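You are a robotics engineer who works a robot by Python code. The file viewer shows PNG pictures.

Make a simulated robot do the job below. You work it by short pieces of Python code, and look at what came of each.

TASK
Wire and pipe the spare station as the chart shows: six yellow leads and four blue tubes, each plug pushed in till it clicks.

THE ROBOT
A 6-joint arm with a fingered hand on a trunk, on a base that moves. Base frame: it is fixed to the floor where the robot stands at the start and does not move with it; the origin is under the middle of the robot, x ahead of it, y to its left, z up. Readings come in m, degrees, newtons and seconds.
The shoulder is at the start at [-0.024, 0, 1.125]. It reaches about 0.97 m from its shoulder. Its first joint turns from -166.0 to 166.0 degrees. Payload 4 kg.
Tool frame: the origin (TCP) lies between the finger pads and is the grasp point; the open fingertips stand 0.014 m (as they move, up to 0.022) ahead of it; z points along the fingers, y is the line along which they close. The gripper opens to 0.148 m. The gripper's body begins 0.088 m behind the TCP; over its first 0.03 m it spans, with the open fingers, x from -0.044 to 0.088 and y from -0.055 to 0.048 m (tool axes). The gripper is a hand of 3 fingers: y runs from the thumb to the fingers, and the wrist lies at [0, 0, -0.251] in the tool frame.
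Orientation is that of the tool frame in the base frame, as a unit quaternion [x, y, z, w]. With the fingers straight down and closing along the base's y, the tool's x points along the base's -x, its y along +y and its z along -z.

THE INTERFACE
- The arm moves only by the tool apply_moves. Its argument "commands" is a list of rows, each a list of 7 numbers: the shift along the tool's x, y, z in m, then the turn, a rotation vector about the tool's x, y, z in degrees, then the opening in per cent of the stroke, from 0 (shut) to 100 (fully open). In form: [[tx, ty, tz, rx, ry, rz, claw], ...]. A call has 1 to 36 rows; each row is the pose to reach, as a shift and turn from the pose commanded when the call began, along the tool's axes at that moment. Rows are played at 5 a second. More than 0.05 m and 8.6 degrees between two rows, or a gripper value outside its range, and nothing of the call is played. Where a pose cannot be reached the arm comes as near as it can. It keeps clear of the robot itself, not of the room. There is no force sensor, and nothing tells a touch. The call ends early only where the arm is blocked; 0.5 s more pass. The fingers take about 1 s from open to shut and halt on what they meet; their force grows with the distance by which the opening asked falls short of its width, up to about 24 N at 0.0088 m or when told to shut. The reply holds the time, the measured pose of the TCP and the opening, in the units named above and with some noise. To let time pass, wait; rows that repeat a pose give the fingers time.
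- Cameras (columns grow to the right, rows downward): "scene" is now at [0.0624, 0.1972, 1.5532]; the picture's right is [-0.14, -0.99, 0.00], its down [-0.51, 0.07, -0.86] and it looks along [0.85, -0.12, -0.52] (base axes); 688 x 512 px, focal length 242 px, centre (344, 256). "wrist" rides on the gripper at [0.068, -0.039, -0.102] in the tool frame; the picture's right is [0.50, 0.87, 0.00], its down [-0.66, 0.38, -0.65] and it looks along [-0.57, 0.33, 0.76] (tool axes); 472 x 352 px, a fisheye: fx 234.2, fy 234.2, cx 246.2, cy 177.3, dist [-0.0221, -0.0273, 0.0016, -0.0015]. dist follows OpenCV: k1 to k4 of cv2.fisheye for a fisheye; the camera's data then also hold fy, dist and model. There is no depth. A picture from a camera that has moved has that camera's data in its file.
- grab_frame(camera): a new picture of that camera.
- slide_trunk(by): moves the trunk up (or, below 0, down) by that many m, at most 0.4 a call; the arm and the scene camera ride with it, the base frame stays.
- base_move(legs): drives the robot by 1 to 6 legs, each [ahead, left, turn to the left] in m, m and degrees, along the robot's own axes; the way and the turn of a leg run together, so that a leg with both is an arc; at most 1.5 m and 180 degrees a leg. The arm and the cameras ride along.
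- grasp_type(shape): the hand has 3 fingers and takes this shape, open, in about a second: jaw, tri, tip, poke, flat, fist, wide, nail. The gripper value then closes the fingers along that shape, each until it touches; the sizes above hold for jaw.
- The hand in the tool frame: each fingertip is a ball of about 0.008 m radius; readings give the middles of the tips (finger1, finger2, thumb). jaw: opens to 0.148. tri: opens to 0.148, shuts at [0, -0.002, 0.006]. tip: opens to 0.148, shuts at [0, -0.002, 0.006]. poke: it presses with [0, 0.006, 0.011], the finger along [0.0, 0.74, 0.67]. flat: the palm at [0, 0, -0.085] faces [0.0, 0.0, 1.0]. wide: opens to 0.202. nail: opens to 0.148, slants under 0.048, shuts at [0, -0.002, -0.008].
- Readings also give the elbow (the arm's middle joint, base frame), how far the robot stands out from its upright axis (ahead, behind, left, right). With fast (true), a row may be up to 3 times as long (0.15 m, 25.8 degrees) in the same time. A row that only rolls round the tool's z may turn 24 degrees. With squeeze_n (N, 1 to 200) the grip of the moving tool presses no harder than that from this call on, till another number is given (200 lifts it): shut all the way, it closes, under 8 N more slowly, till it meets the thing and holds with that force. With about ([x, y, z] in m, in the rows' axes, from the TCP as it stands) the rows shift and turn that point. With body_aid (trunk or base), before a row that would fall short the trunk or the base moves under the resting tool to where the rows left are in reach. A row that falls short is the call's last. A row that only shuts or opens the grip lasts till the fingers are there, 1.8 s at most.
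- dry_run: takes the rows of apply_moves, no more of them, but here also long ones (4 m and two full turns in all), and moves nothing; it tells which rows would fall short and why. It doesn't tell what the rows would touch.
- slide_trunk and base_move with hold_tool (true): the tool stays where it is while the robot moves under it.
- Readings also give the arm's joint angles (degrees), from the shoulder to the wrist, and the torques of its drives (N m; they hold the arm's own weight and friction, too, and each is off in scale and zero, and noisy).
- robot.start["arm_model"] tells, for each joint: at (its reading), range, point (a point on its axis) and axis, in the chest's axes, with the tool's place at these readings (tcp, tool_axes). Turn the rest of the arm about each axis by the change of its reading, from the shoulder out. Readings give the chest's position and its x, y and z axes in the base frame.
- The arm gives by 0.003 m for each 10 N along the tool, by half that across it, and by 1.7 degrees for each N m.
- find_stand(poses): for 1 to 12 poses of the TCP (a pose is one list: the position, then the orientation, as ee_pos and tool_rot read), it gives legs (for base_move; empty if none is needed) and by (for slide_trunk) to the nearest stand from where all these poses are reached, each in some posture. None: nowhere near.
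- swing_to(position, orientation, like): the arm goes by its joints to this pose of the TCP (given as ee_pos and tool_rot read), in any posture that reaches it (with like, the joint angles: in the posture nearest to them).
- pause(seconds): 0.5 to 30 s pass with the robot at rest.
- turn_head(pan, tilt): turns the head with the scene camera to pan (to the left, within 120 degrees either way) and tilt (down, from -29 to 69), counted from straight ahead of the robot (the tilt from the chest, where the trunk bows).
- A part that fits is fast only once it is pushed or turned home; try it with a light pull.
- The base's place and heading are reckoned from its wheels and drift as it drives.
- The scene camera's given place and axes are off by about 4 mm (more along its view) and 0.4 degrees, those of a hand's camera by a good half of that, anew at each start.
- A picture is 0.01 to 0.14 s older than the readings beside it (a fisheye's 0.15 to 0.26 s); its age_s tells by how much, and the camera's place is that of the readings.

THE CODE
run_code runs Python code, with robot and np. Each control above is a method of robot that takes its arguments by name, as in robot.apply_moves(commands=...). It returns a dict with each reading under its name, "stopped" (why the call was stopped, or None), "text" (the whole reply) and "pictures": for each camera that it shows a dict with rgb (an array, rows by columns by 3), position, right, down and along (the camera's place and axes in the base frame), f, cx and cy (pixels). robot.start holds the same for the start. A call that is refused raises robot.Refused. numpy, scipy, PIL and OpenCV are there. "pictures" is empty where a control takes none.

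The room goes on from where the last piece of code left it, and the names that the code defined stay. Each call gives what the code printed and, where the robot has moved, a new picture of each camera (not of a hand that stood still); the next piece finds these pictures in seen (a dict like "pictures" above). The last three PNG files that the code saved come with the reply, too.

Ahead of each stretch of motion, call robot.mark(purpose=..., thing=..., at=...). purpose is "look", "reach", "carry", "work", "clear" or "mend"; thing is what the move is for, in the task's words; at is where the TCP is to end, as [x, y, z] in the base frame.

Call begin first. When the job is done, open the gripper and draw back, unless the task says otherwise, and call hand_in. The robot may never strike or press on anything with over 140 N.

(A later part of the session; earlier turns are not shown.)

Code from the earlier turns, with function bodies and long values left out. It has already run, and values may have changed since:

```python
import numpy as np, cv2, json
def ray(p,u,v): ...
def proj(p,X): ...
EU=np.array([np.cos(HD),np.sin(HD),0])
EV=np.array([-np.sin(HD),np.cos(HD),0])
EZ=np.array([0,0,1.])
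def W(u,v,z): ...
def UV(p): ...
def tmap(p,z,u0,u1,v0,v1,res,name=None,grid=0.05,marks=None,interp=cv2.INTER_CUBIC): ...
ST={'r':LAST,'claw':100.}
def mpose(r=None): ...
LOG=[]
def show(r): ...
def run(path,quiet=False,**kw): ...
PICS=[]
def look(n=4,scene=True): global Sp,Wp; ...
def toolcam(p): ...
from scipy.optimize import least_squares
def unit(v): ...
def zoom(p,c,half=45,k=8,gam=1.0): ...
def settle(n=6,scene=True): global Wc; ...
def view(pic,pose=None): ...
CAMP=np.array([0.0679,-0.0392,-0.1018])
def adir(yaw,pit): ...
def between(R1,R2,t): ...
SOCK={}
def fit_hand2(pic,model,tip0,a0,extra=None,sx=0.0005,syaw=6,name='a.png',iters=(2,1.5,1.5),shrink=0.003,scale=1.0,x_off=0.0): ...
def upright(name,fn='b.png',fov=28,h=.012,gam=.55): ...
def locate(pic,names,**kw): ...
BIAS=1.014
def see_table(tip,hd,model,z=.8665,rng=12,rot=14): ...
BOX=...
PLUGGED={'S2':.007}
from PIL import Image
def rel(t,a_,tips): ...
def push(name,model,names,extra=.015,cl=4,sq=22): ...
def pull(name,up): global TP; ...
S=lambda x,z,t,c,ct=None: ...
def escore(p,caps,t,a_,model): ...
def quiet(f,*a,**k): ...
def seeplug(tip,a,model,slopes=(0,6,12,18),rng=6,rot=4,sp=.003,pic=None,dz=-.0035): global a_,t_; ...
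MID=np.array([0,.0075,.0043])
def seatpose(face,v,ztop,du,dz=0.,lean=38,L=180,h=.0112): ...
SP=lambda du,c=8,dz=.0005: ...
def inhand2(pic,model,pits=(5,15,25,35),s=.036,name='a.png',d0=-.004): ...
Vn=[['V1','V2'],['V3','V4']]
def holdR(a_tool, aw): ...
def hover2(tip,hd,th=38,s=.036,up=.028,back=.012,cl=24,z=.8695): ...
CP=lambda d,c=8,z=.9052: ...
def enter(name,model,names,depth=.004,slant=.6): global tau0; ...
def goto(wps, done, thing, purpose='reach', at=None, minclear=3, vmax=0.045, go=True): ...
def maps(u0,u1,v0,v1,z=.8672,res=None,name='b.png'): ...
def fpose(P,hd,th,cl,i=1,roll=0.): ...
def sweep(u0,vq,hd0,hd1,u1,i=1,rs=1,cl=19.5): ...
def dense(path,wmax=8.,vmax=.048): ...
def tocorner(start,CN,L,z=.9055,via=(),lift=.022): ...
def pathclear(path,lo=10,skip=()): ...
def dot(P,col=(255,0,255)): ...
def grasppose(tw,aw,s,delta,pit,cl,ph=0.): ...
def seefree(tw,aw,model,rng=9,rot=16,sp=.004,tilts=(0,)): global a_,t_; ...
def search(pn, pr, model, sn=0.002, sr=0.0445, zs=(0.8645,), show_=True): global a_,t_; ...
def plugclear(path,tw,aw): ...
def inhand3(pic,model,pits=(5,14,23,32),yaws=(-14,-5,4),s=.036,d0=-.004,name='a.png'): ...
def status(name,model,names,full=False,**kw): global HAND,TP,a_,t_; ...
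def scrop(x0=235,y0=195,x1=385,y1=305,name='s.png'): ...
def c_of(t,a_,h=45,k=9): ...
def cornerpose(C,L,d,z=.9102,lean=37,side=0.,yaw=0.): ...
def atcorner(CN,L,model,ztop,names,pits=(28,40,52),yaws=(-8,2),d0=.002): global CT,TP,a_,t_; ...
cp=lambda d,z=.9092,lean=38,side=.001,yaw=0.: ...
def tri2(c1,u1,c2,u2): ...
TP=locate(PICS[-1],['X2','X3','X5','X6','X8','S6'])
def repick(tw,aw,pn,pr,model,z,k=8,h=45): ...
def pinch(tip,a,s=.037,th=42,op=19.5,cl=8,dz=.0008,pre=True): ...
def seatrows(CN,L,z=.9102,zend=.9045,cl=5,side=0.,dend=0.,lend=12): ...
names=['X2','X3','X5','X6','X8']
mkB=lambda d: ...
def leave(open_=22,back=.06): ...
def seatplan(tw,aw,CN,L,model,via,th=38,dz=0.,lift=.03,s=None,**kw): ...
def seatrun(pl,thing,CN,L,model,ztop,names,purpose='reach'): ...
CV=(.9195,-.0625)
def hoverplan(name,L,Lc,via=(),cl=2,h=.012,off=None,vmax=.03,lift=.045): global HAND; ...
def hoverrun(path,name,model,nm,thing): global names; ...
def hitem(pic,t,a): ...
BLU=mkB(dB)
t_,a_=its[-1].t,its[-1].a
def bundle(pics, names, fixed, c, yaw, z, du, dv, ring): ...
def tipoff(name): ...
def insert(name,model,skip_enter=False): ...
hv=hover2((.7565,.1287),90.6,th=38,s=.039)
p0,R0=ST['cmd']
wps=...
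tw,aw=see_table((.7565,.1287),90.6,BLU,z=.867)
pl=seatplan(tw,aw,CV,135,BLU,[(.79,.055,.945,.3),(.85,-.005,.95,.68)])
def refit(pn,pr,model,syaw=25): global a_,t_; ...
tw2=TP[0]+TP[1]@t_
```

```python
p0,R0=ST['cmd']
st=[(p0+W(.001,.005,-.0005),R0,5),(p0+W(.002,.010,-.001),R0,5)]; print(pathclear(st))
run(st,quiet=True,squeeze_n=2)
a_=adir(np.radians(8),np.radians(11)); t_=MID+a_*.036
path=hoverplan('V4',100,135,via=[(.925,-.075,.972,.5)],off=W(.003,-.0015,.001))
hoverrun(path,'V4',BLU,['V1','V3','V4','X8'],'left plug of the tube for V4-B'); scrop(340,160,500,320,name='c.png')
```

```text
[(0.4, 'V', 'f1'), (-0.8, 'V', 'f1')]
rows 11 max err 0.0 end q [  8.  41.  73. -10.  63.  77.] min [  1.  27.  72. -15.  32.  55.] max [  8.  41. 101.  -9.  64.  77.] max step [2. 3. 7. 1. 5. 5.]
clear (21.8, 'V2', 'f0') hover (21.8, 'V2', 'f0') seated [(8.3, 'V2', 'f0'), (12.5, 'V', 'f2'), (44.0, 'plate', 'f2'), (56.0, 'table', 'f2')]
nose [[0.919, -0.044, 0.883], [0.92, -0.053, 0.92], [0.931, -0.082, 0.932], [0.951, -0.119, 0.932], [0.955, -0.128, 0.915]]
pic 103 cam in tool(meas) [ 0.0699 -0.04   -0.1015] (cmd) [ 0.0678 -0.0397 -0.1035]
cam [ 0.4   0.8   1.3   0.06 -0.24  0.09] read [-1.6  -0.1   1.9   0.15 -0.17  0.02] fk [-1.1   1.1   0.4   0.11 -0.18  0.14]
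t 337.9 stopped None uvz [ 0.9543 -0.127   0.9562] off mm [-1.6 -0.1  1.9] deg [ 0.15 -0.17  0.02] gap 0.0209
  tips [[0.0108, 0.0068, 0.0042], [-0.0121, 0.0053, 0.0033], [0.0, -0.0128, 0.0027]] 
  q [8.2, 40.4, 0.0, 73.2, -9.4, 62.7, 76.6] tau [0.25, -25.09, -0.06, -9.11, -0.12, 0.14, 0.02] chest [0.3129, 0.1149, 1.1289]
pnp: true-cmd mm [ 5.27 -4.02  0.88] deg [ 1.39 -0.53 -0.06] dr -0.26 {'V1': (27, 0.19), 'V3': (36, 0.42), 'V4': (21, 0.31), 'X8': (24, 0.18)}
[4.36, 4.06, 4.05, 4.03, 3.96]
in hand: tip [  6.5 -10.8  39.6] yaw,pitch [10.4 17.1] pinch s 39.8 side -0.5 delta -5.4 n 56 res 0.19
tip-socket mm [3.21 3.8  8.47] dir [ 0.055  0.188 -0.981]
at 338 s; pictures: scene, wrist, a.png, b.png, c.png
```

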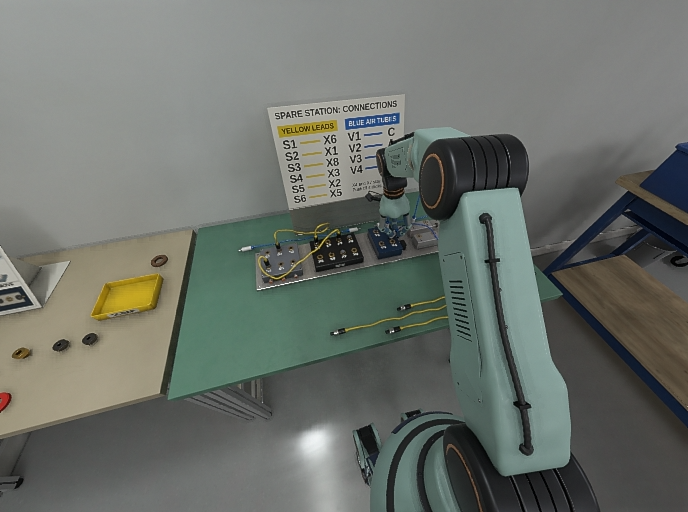

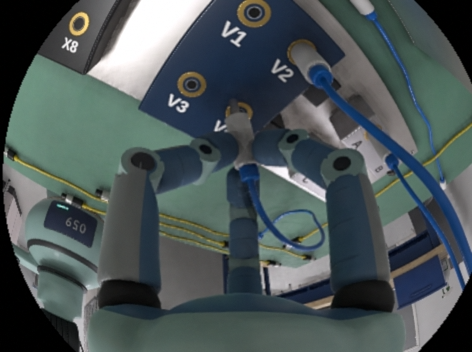

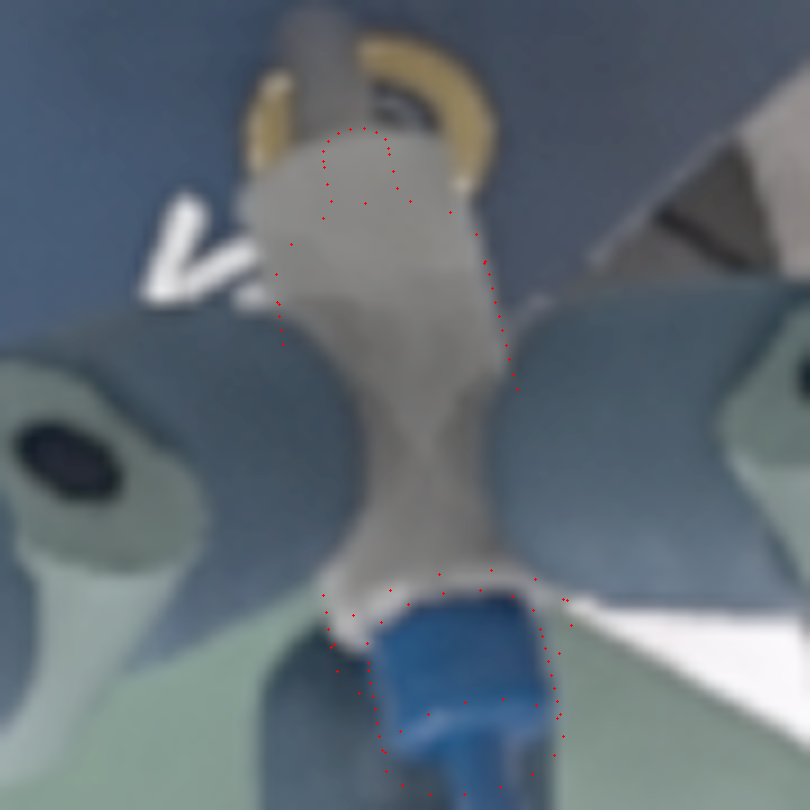

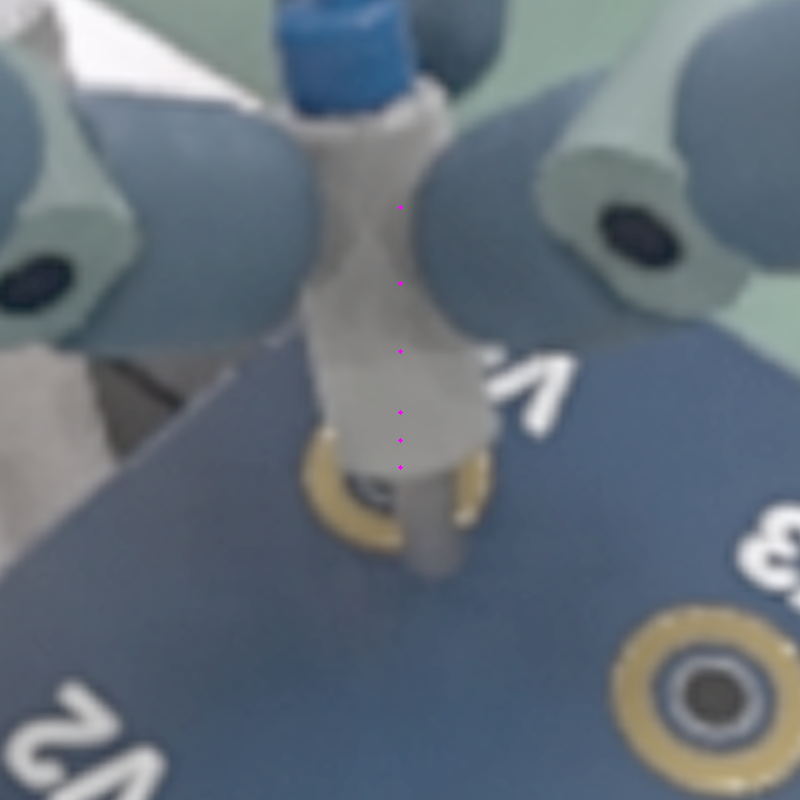

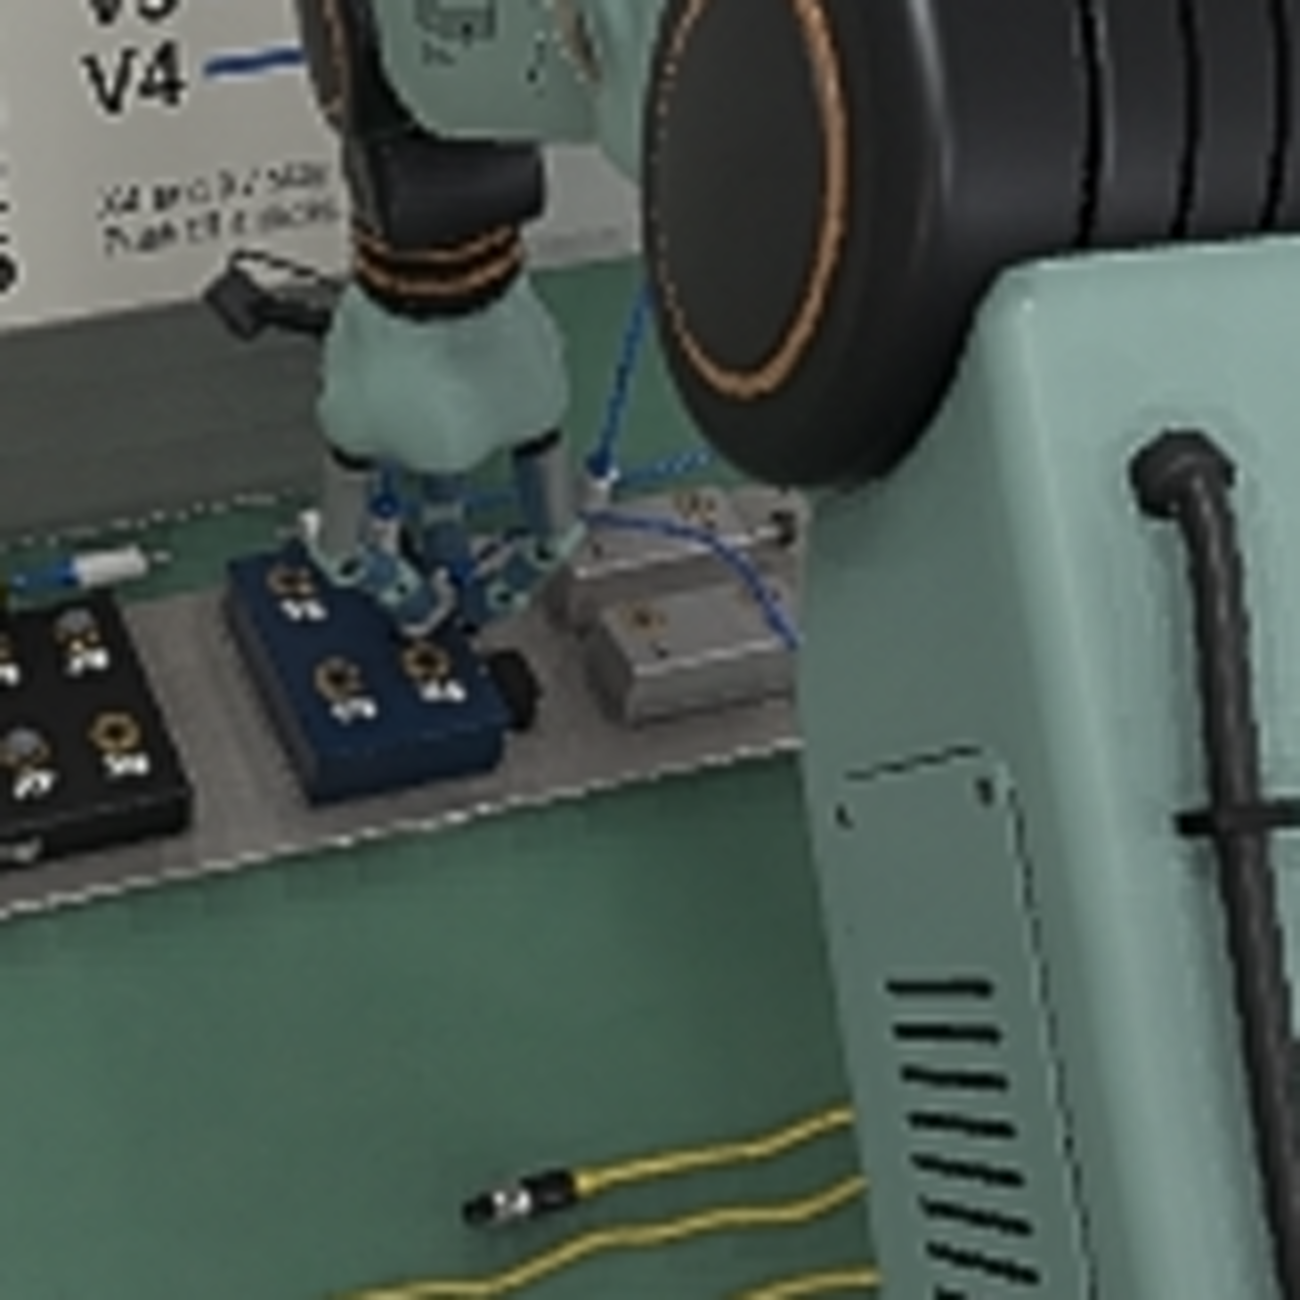

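```python
im=np.clip(Wp['rgb'],0,255)[85:205,195:295]; Image.fromarray(cv2.resize((255*(im/255.)**.6).astype(np.uint8),None,fx=8,fy=8,interpolation=cv2.INTER_CUBIC)).save('b.png')
refit((233.3,100.5),(250,181),BLU)
TP=locate(PICS[-1],['V1','V3','X8'])
print(np.round(UV(TP[0]+TP[1]@t_-SOCK['V4'])*1000,1),np.round(UV(TP[1]@a_),2))
```

```text
s 41.9 side -0.2 delta -6.1 yaw 23.6 pitch 29.8 tip dists [12.6 12.3 10.7] s of tips [37.3 46.5 33.9]
in hand: tip [ 16.  -19.   34.1] yaw,pitch [23.3 30.6] pinch s 42.3 side -0.5 delta -5.6 n 70 res 0.23
s 42.3 side -0.5 delta -5.6 yaw 23.3 pitch 30.6 tip dists [12.6 11.7 11. ] s of tips [37.8 46.8 34. ]
pnp: true-cmd mm [ 5.37 -4.16  0.58] deg [ 1.51 -0.59  0.03] dr -0.29 {'V1': (27, 0.21), 'V3': (36, 0.2), 'X8': (24, 0.08)}
[12.7 14.8 13.6] [ 0.25  0.42 -0.87]
at 338 s; pictures: b.png, a.png
```

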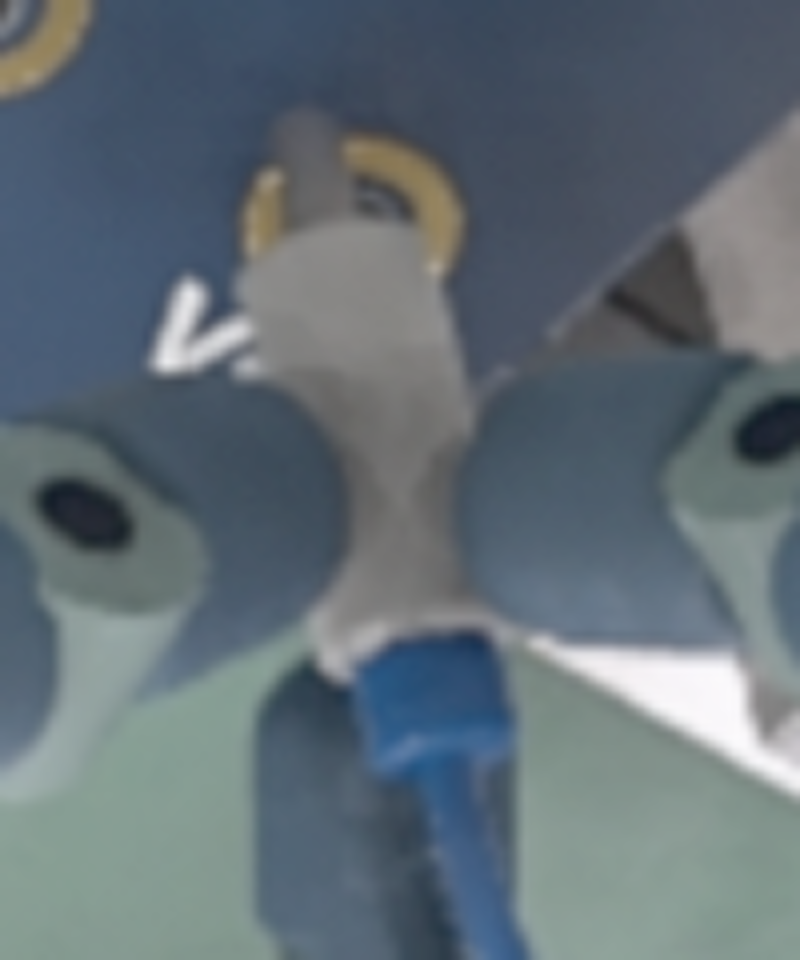

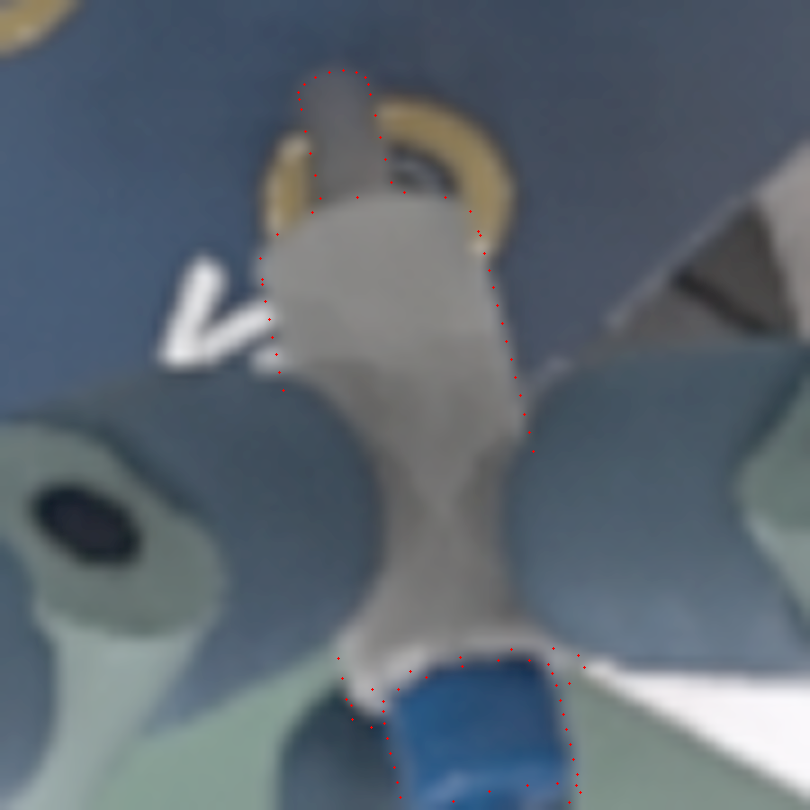

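```python
print(LOG[-1][2]['fingertips'],ST['r']['fingertips'])
ps=[(PICS[i],quiet(locate,PICS[i],nm)) for i,nm in [(82,['X2','X3','X5','X6','X8']),(85,['X2','X3','X5','X6','X8']),(90,['V1','V3','V4','X8']),(91,['V1','V2','V3','V4']),(97,['A','B','C','D']),(103,['V1','V3','X8'])]]
x=bundle(ps,Vn,['X2','X6','X8','A','B','C','D'],(.9898,-.1096),-.009,.9035,.062,.040,.0095)
print({k:np.round(UV(SOCK[k]),4) for k in ['V1','V2','V3','V4']})
TP=locate(PICS[-1],['V1','V3','V4','X8']); HAND=dict(tip=CAMP+(t_-CAMP)*BIAS,a=a_); print(tipoff('V4'),np.round(UV(TP[1]@a_),2))
```

```text
[[0.0108, 0.0068, 0.0042], [-0.0121, 0.0053, 0.0033], [0.0, -0.0128, 0.0027]] [[0.0108, 0.0068, 0.0042], [-0.0121, 0.0053, 0.0033], [0.0, -0.0128, 0.0027]]
centre [ 0.9877 -0.1075  0.9042] yaw -0.013 ring,du,dv [ 9.61 61.83 39.77] med 0.5
[array([-0.3, -2.5,  0.7]), array([ 0.8, -2.8,  1.1]), array([ 2.6, -0.4,  0.9]), array([ 2. , -0.3,  0.6]), array([-1.5, -1. , -0.3]), array([ 3.1, -0.8,  0.8])]
{'V1': array([ 1.0189, -0.088 ,  0.9042]), 'V2': array([ 1.0184, -0.1278,  0.9042]), 'V3': array([ 0.9571, -0.0872,  0.9042]), 'V4': array([ 0.9566, -0.127 ,  0.9042])}
pnp: true-cmd mm [ 3.03 -0.94  0.67] deg [-0.02 -0.12 -0.24] dr -0.27 {'V1': (25, 0.06), 'V3': (36, 0.07), 'V4': (22, 0.07), 'X8': (23, 0.09)}
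[11.1956255  14.16385928 11.01145187] [ 0.24  0.4  -0.89]
at 338 s; pictures: none, as the robot has not moved
```

```python
o=tipoff('V4')/1000; aw=UV(TP[1]@a_); p0,R0=ST['cmd']; tau0=np.array(ST['r']['joint torques'])
pn=p0-W(*o)-EZ*.0015
robot.mark(purpose="work",thing="plug into V4",at=[float(x) for x in pn+W(aw[0],aw[1],0)*.0395])
run([(p0-W(o[0]*.6,o[1]*.6,.003),R0,2),(pn+EZ*.004,R0,2),(pn,R0,2)],quiet=True)
vault=[(pn+W(aw[0],aw[1],0)*.0395*k+EZ*dz,R0,2) for k,dz in((.2,0),(.45,.0005),(.7,.001),(.9,.0008),(1,.0005))]
print(pathclear(vault))
run(vault,quiet=True,squeeze_n=4); settle(4,False); show(ST['r'])
status('V4',BLU,names,full=True,pits=(2,12,22),yaws=(-2,8,18),d0=-.007); upright('V4',fov=22,h=.010,gam=.45); print('F',(ST['r']['joint torques'][1]-tau0[1])/.6)
```

```text
[(23.0, 'V', 'f2'), (22.8, 'V2', 'f0'), (19.5, 'V2', 'f0'), (16.8, 'V2', 'f0'), (15.4, 'V2', 'f0')]
pic 104 cam in tool(meas) [ 0.0677 -0.0412 -0.1023] (cmd) [ 0.0681 -0.04   -0.1042]
cam [ 0.7   1.3   1.9   0.14 -0.19  0.08] read [ 1.   -0.6   1.7   0.15 -0.17  0.02] fk [ 0.2   0.6   0.5   0.13 -0.22  0.1 ]
t 341.0 stopped None uvz [ 0.9553 -0.1261  0.9439] off mm [ 1.  -0.6  1.7] deg [ 0.15 -0.17  0.02] gap 0.0209
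  tips [[0.0124, 0.0074, 0.0044], [-0.0127, 0.0067, 0.0037], [0.0005, -0.0159, 0.0042]] 
  q [8.1, 41.2, 0.0, 73.8, -9.5, 61.3, 77.0] tau [0.3, -25.08, 0.24, -9.04, -0.06, 0.03, 0.06] chest [0.3129, 0.1148, 1.1289]
pnp: true-cmd mm [ 4.1  -1.12  0.69] deg [-0.09 -0.27 -0.18] dr -0.23 {'V1': (29, 0.17), 'V3': (36, 0.09), 'V4': (23, 0.08), 'X8': (20, 0.18)}
[4.74, 4.74, 4.4, 4.31, 4.25]
in hand: tip [ 9.2 -9.6 36. ] yaw,pitch [15.  11.2] pinch s 35.8 side -0.3 delta -9.7 n 78 res 0.24
tip-socket mm [ 5.34  4.7  -0.79] dir [ 0.145  0.075 -0.987]
F 0.016666666666669272
at 341 s; pictures: scene, wrist, a.png, b.png
```

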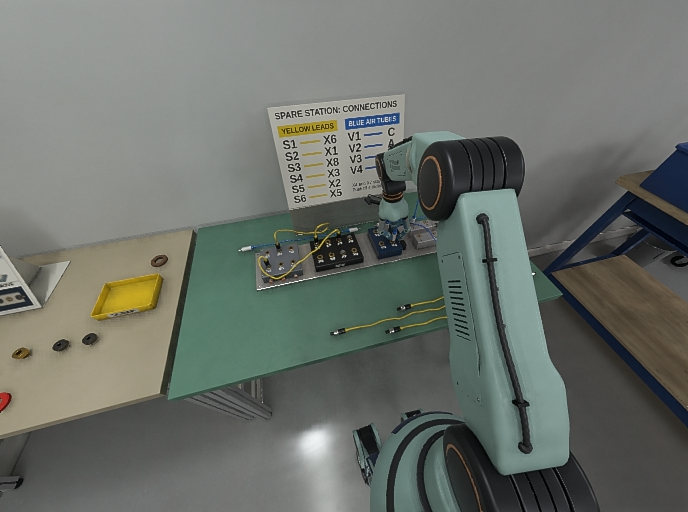

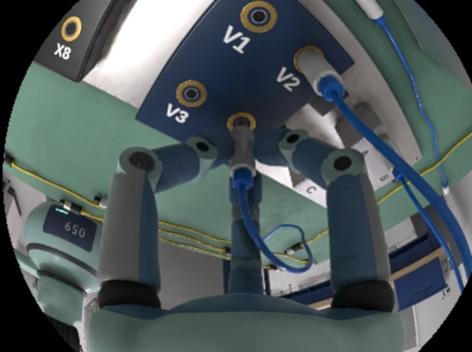

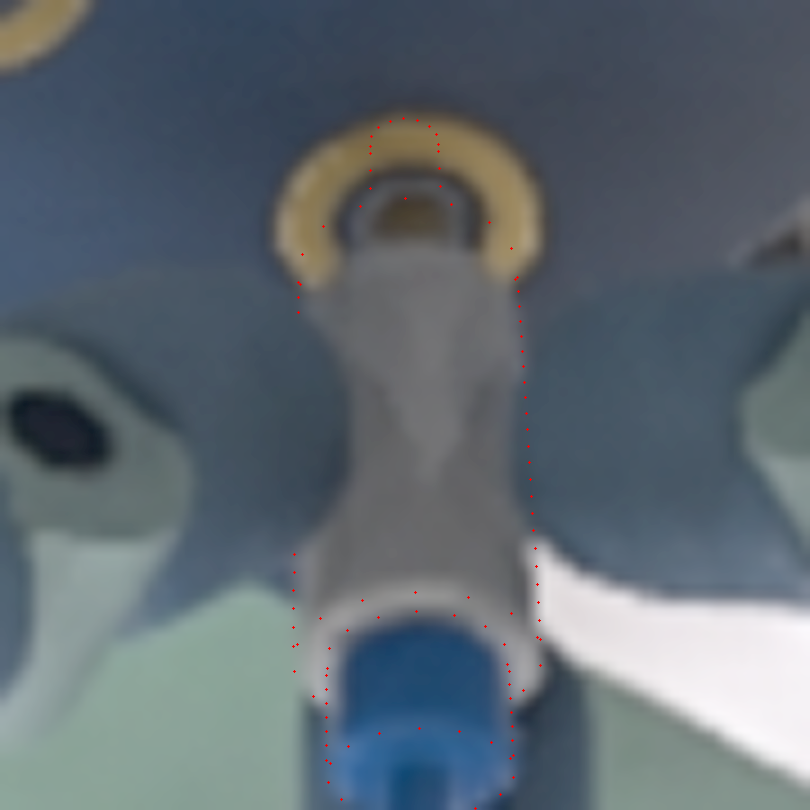

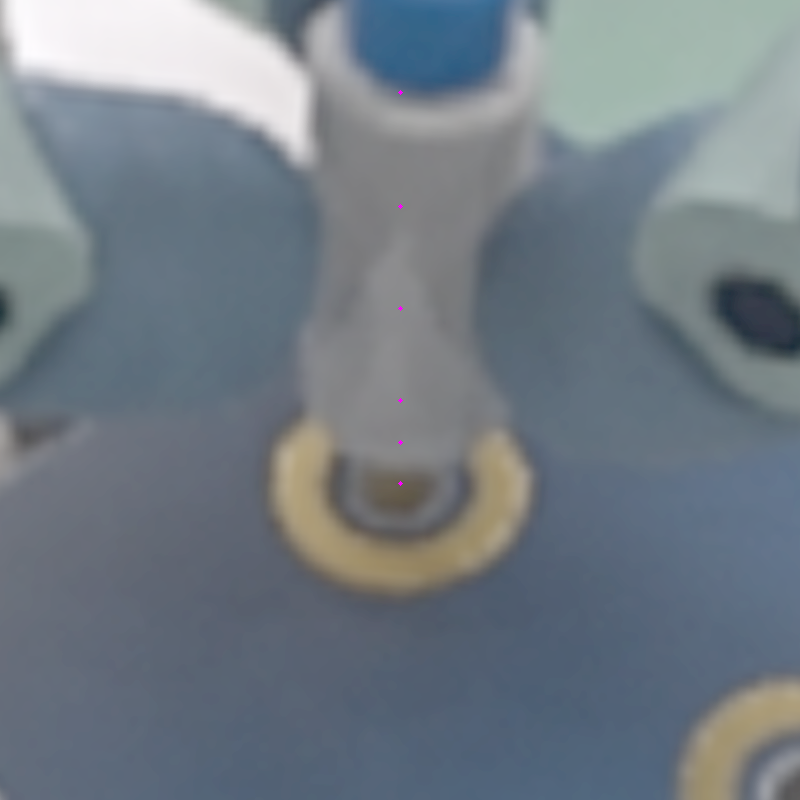

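```python
p=toolcam(PICS[-1]['W']); _,xa,ya=zoom(p,proj(p,t_-a_*.025),45,9,.6); px=lambda x,y:(xa+x/9-.5,ya+y/9-.5)
refit(px(412,216),px(420,778),BLU); HAND=dict(tip=CAMP+(t_-CAMP)*BIAS,a=a_); print(tipoff('V4'),np.round(UV(TP[1]@a_),2))
```

```text
s 33.2 side -0.3 delta -9.7 yaw 7.8 pitch 6.1 tip dists [16.1 15.6 12.9] s of tips [31.2 35.3 30.6]
in hand: tip [ 4.  -6.2 36.8] yaw,pitch [7.9 6.4] pinch s 34.3 side -0.9 delta -9.4 n 76 res 0.24
s 34.3 side -0.9 delta -9.4 yaw 7.9 pitch 6.4 tip dists [16.3 14.9 13.3] s of tips [32.2 36.3 31.5]
[ 0.64145244  0.39068102 -0.56354158] [ 0.04 -0.03 -1.  ]
at 341 s; pictures: a.png
```

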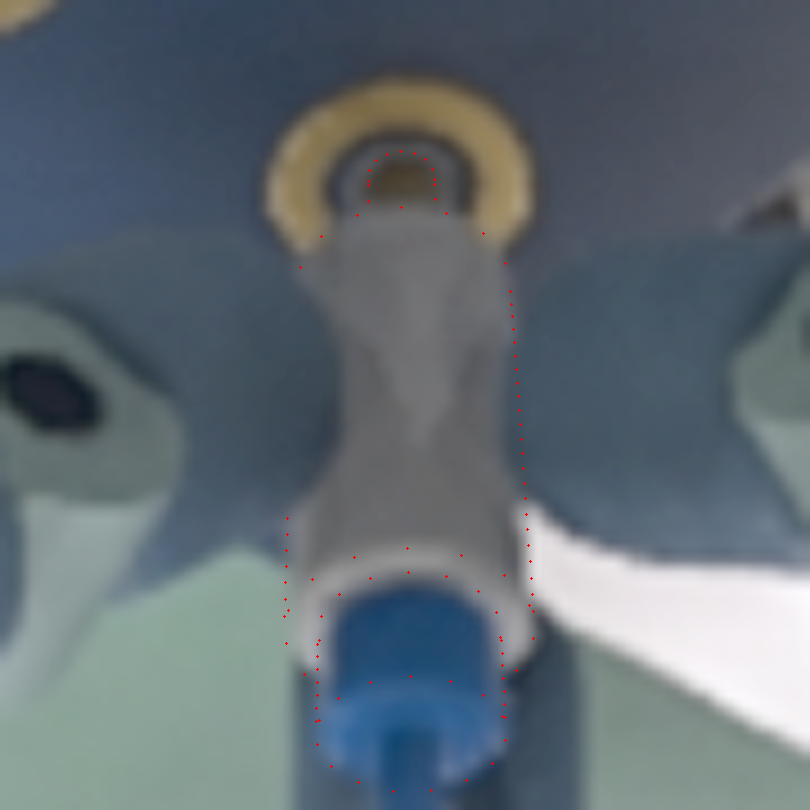

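```python
p0,R0=ST['cmd']
run([(p0+W(.0005,-.0004,-.001),R0,2),(p0+W(.0008,-.0007,-.0028),R0,2)],quiet=True,squeeze_n=18)
insert('V4',BLU,skip_enter=True)
```

```text
pic 105 cam in tool(meas) [ 0.0681 -0.0392 -0.1023] (cmd) [ 0.0676 -0.0384 -0.1112]
cam [ 1.6   0.6   8.7   0.03 -0.56  0.06] read [ 1.2   0.6   8.3  -0.   -0.5  -0.06] fk [ 0.8   1.4   8.7   0.11 -0.52 -0.02]
t 343.9 stopped None uvz [ 0.9562 -0.1256  0.9287] off mm [1.2 0.6 8.3] deg [-0.   -0.5  -0.06] gap 0.0206
  tips [[0.0088, 0.0056, 0.0028], [-0.0116, 0.0058, 0.0027], [0.0001, -0.0119, 0.0029]] 
  q [8.1, 42.5, 0.0, 73.9, -9.6, 59.7, 77.4] tau [1.41, -13.57, -0.17, -1.39, 0.08, 0.17, 0.02] chest [0.312, 0.1151, 1.1294]
pnp: true-cmd mm [ 4.72 -0.03  8.93] deg [-0.2  -0.71 -0.17] dr -0.24 {'V1': (36, 0.08), 'V3': (36, 0.12), 'V4': (12, 0.15), 'X8': (16, 0.17)}
in hand: tip [ 2.3 -7.1 35.3] yaw,pitch [6.9 9.4] pinch s 34.4 side -0.3 delta -7.2 n 58 res 0.19
tip-socket mm [  0.69   1.54 -12.62] dir [ 0.016  0.022 -1.   ]
F 17.6
pic 106 cam in tool(meas) [ 0.0691 -0.0379 -0.1027] (cmd) [ 0.0693 -0.04   -0.1015]
cam [ 1.8   1.3  -1.3   0.26 -0.32  0.03] read [ 0.4   2.   -2.    0.15 -0.27  0.14] fk [ 0.3   1.5  -2.1   0.22 -0.21  0.08]
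t 345.2 stopped None uvz [ 0.9554 -0.1242  0.9302] off mm [ 0.4  2.  -2. ] deg [ 0.15 -0.27  0.14] gap 0.0199
  tips [[0.0094, 0.0055, 0.0033], [-0.0104, 0.0061, 0.0031], [0.0006, -0.0132, 0.0033]] 
  q [8.1, 42.2, 0.0, 74.1, -9.5, 60.0, 77.2] tau [2.07, -27.98, -0.4, -9.37, -0.53, 1.17, 0.0] chest [0.3136, 0.1151, 1.1292]
pnp: true-cmd mm [ 4.38 -0.43 -1.33] deg [-0.02 -0.4  -0.18] dr -0.25 {'V1': (36, 0.07), 'V3': (36, 0.08), 'V4': (12, 0.19), 'X8': (16, 0.12)}
F -4.4
==> pulled: hand rose 1.5 mm
at 345 s; pictures: scene, wrist, a.png, b.png
```

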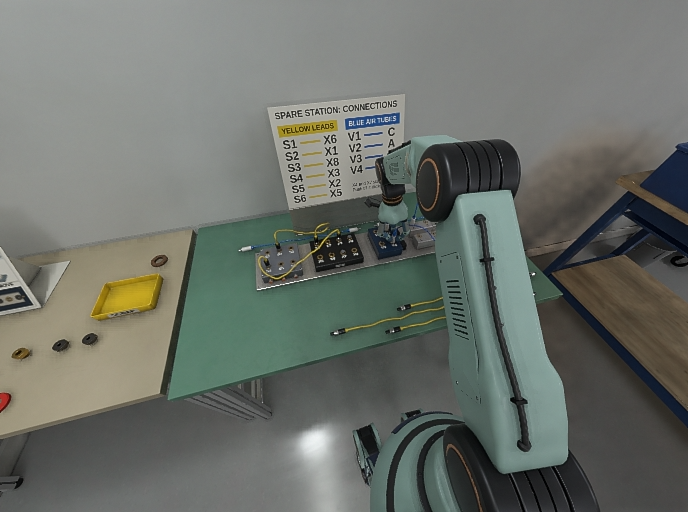

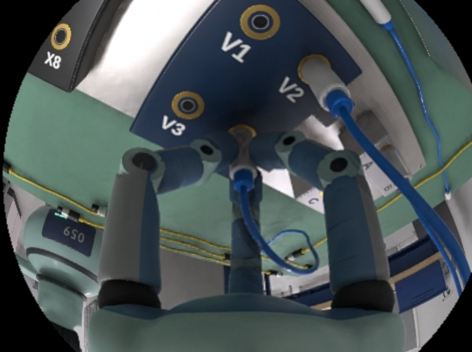

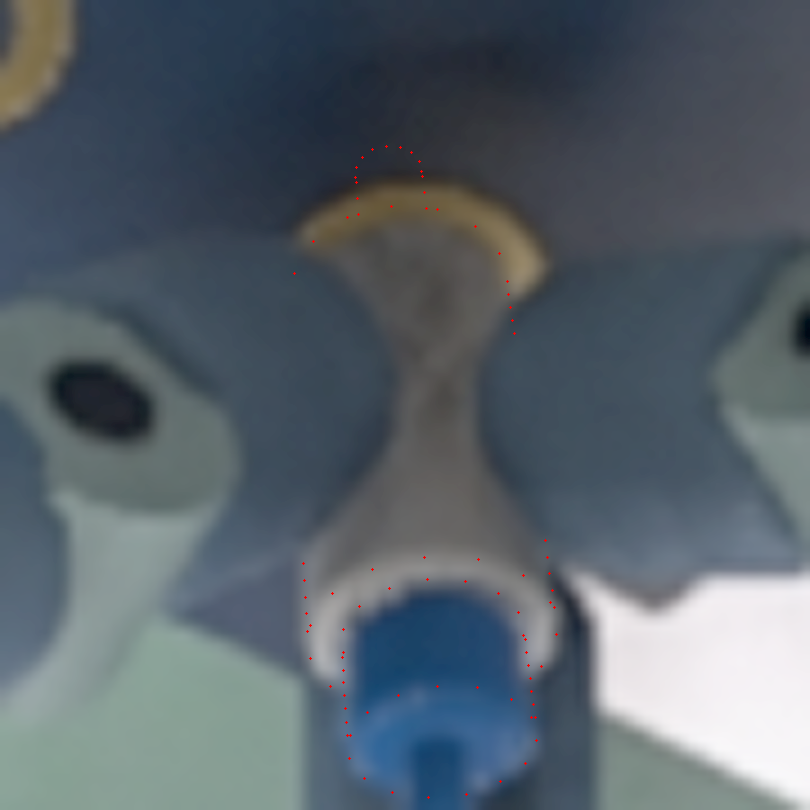

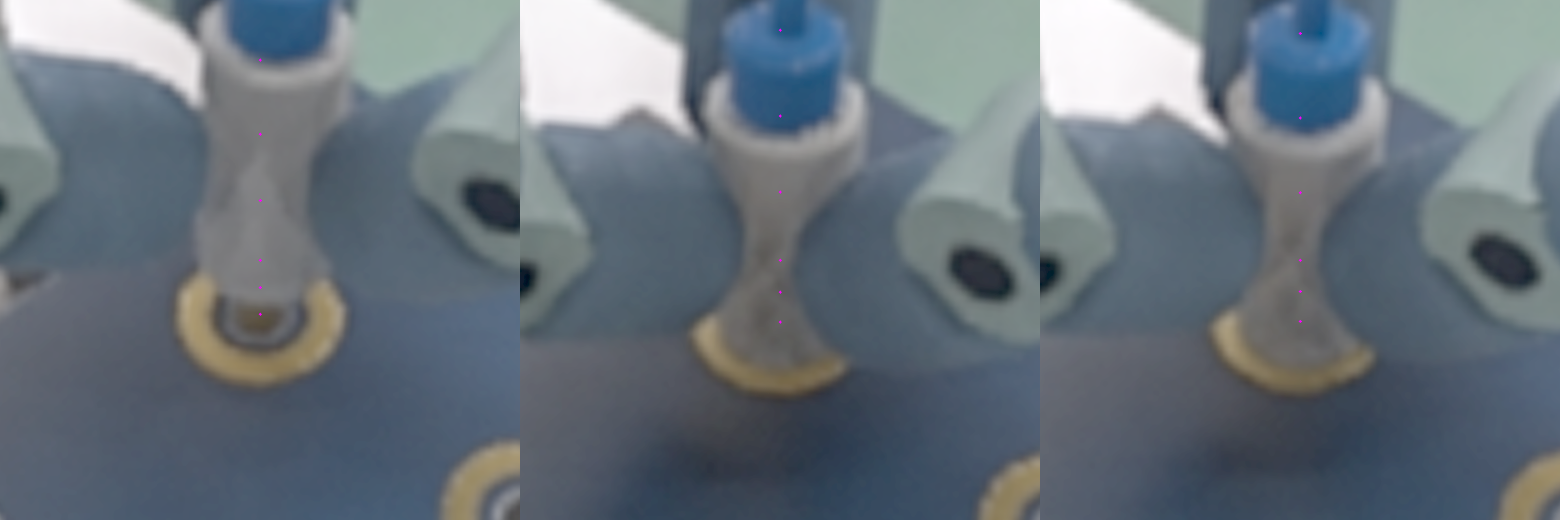

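```python
p0,R0=ST['cmd']; z1=TP[0][2]
run([(p0+EZ*.0025,R0,2)],quiet=True); settle(4,False); TP=locate(PICS[-1],names); upright('V4',fov=22,h=.010,gam=.45)
print('F',round((ST['r']['joint torques'][1]-tau0[1])/.6,1),'rose',(TP[0][2]-z1)*1000)
ims=[tmap(view(PICS[i],quiet(locate,PICS[i],names))[0],.867,.66,.94,-.46,-.16,.0005,None,grid=.02) for i in (103,107)]
Image.fromarray(np.clip(np.hstack(ims),0,255).astype(np.uint8)).save('a.png')
```

```text
pic 107 cam in tool(meas) [ 0.0691 -0.0408 -0.1014] (cmd) [ 0.0698 -0.0416 -0.0989]
cam [ 1.6   2.4  -3.9   0.24 -0.21  0.14] read [ 0.9   0.7  -3.3   0.26 -0.28  0.13] fk [ 0.5   1.4  -3.6   0.22 -0.2   0.06]
pnp: true-cmd mm [ 4.08 -0.49 -3.14] deg [-0.1  -0.31 -0.18] dr -0.25 {'V1': (36, 0.07), 'V3': (36, 0.09), 'V4': (14, 0.19), 'X8': (16, 0.17)}
F -8.9 rose 0.6890432483754871
at 346 s; pictures: scene, wrist, b.png, a.png
```

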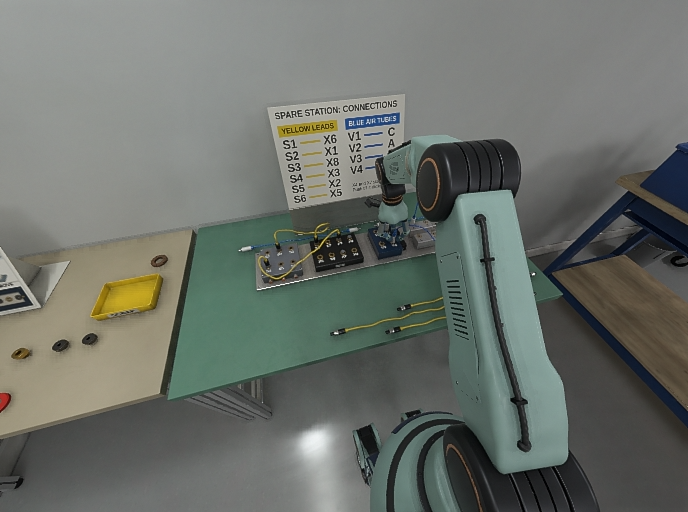

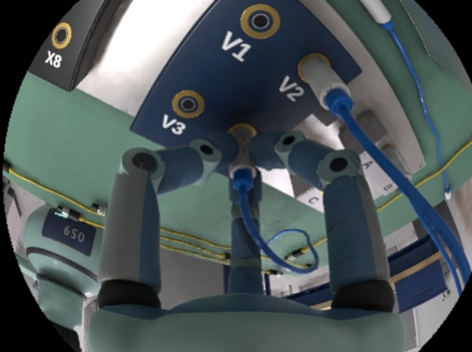

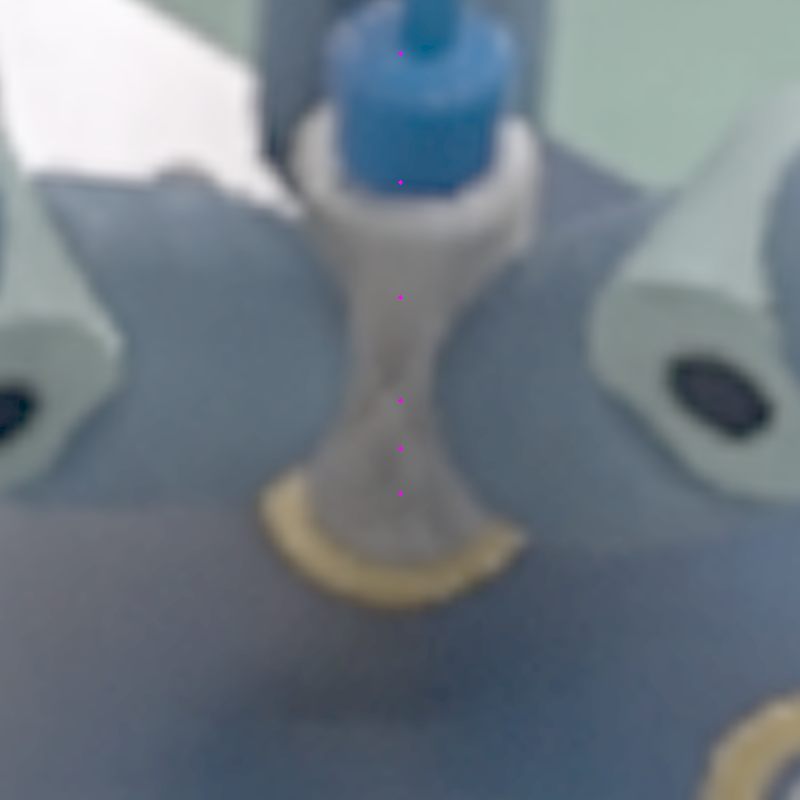

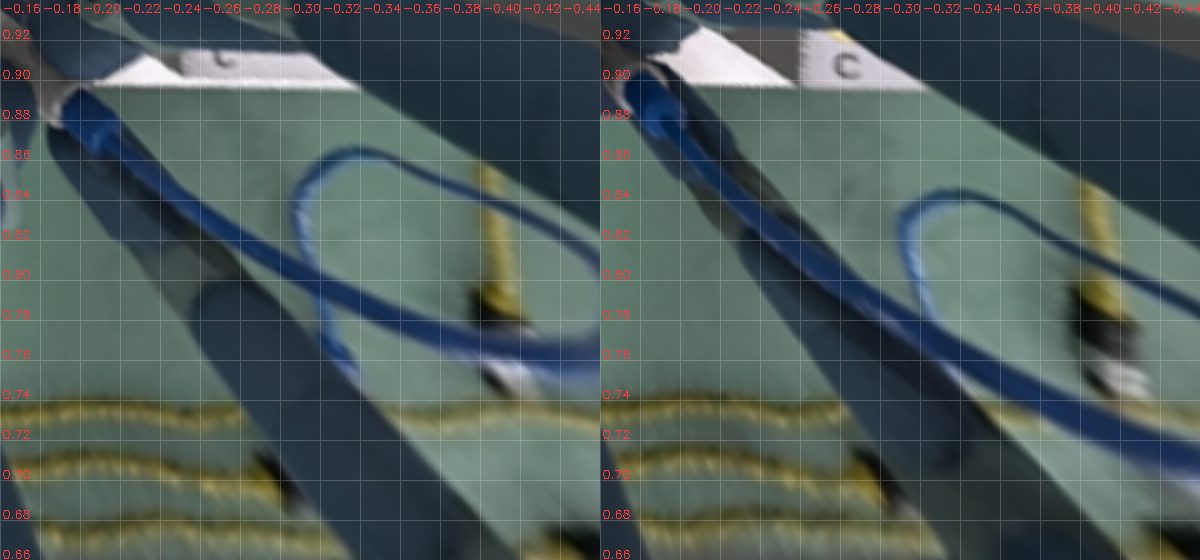

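```python
def insert(name,model,skip_enter=False,extra=None):
    blue=model is BLU; ims=[]; grab=lambda: ims.append(cv2.resize(upright(name,None,fov=22,h=.010,gam=.5)[1],(520,520)))
    def out(msg):
        Image.fromarray(np.hstack(ims)).save('b.png'); print('==>',msg)
    if not skip_enter: enter(name,model,names,slant=.5)
    grab(); o=tipoff(name)
    if not skip_enter and (np.hypot(*o[:2])>1.1 or o[2]>.8): return out('not centred')
    push(name,model,names,extra=extra or (.0198 if blue else .0168),cl=ST['claw'],sq=22); grab(); o=tipoff(name); F=(ST['r']['joint torques'][1]-tau0[1])/.655
    if o[2]>(-10.3 if blue else -8.3) or F<13: return out('not home')
    dz=mpose()[0][2]-ST['cmd'][0][2]; z1=TP[0][2]
    pull(name,dz+.0048); grab(); out('pulled: hand rose %.1f mm'%((TP[0][2]-z1)*1000)); PLUGGED[name]=.0075
hv=hover2((.724,-.353),212,th=34,s=.038,back=.008,up=.032)
p0,R0=ST['cmd']
wps=[(W(.93,-.11,1.05),between(R0,hv[1],.08),24),(W(.80,-.20,1.04),between(R0,hv[1],.55),24),(hv[0]+EZ*.045-EU*.008,between(R0,hv[1],.97),24),hv]
goto(wps,'left plug of the tube for V4-B','right plug of the tube for V4-B')
tw,aw=see_table((.724,-.353),212,BLU,z=.868,rng=20,rot=24); maps(.66,.90,-.46,-.22,name='b.png');
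```

```text
rows 21 max err 0.0 end q [ 27.  42.  87. -28.  66. -42.] min [  8.  26.  71. -28.  61. -42.] max [27. 42. 88. -7. 77. 77.] max step [2. 4. 2. 3. 5. 9.]
clear [(0.6, 'V4', 'f0'), (7.7, 'V2', 'f0'), (12.2, 'V4', 'f0'), (27.1, 'V4', 'f0')] (31.1, 'table', 'f0')
pic 108 cam in tool(meas) [ 0.0677 -0.0369 -0.1017] (cmd) [ 0.0688 -0.0385 -0.1039]
cam [ 0.7   1.9   1.2   0.08  0.15 -0.  ] read [-0.9   1.1   2.5   0.1   0.05 -0.1 ] fk [ 0.8   0.9   0.3   0.12  0.13 -0.09]
t 352.3 stopped None uvz [ 0.7583 -0.3299  0.9138] off mm [-0.9  1.1  2.5] deg [ 0.1   0.05 -0.1 ] gap 0.0348
  tips [[0.022, 0.0118, 0.0058], [-0.0217, 0.0119, 0.0059], [0.0001, -0.0261, 0.006]] 
  q [26.5, 42.3, 0.0, 86.8, -27.8, 65.9, -42.5] tau [1.93, -23.88, -0.04, -7.29, -0.26, 0.59, 0.01] chest [0.314, 0.1152, 1.1286]
tip [ 0.7155 -0.342   0.868 ] dir -163.2 n 64 res 0.13
at 352 s; pictures: scene, wrist, a.png, b.png
```

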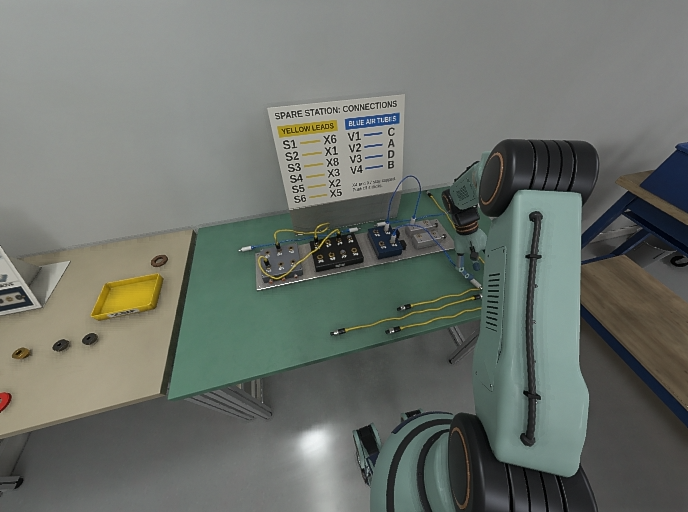

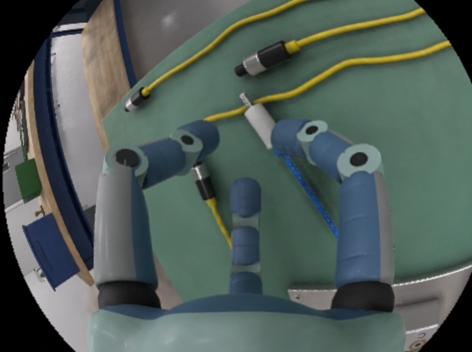

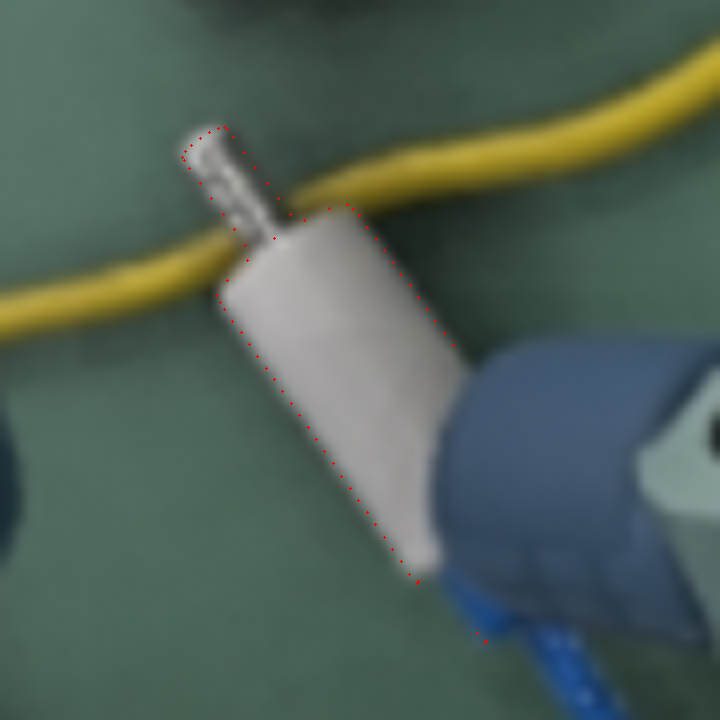

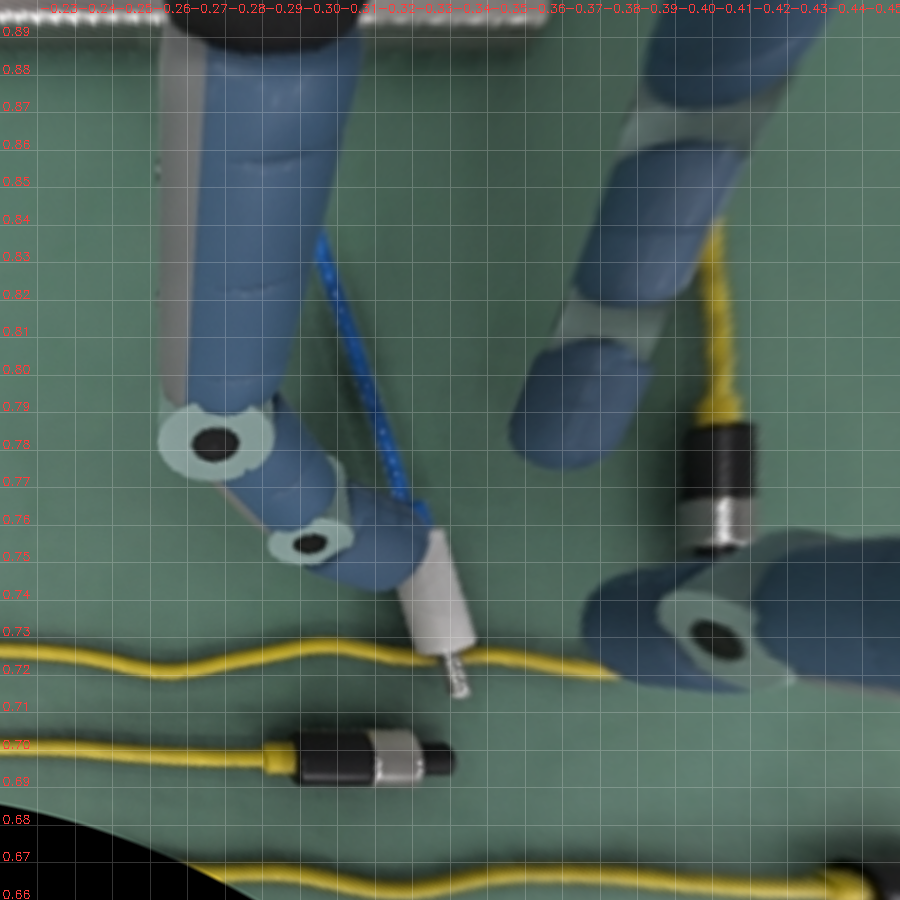

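```python
tw,aw=see_table((.7155,-.342),197,BLU,z=.867,rng=4,rot=4)
T97=locate(PICS[97],['A','B','C','D','V1','V3','V4']); T96=locate(PICS[96],['B','C','D','V4'])
ims=[tmap(view(PICS[97],T97)[0],.903,.905,.975,-.33,-.26,.00012,None,grid=.01),tmap(view(PICS[96],T96)[0],.872,.885,.955,-.32,-.25,.00012,None,grid=.01)]
Image.fromarray(np.clip(np.hstack(ims),0,255).astype(np.uint8)).save('b.png')
```

```text
tip [ 0.7154 -0.3425  0.867 ] dir -163.2 n 64 res 0.11
pnp: true-cmd mm [-1.44 -0.97 -0.39] deg [ 0.25  0.1  -0.4 ] dr -0.22 {'A': (36, 0.2), 'B': (35, 0.22), 'C': (36, 0.21), 'D': (36, 0.2), 'V1': (36, 0.17), 'V3': (17, 0.2), 'V4': (21, 0.2)}
pnp: true-cmd mm [-0.28 -1.64  0.27] deg [ 0.34 -0.24  0.05] dr -0.11 {'B': (34, 0.18), 'D': (17, 0.12), 'V4': (36, 0.19)}
at 352 s; pictures: a.png, b.png
```

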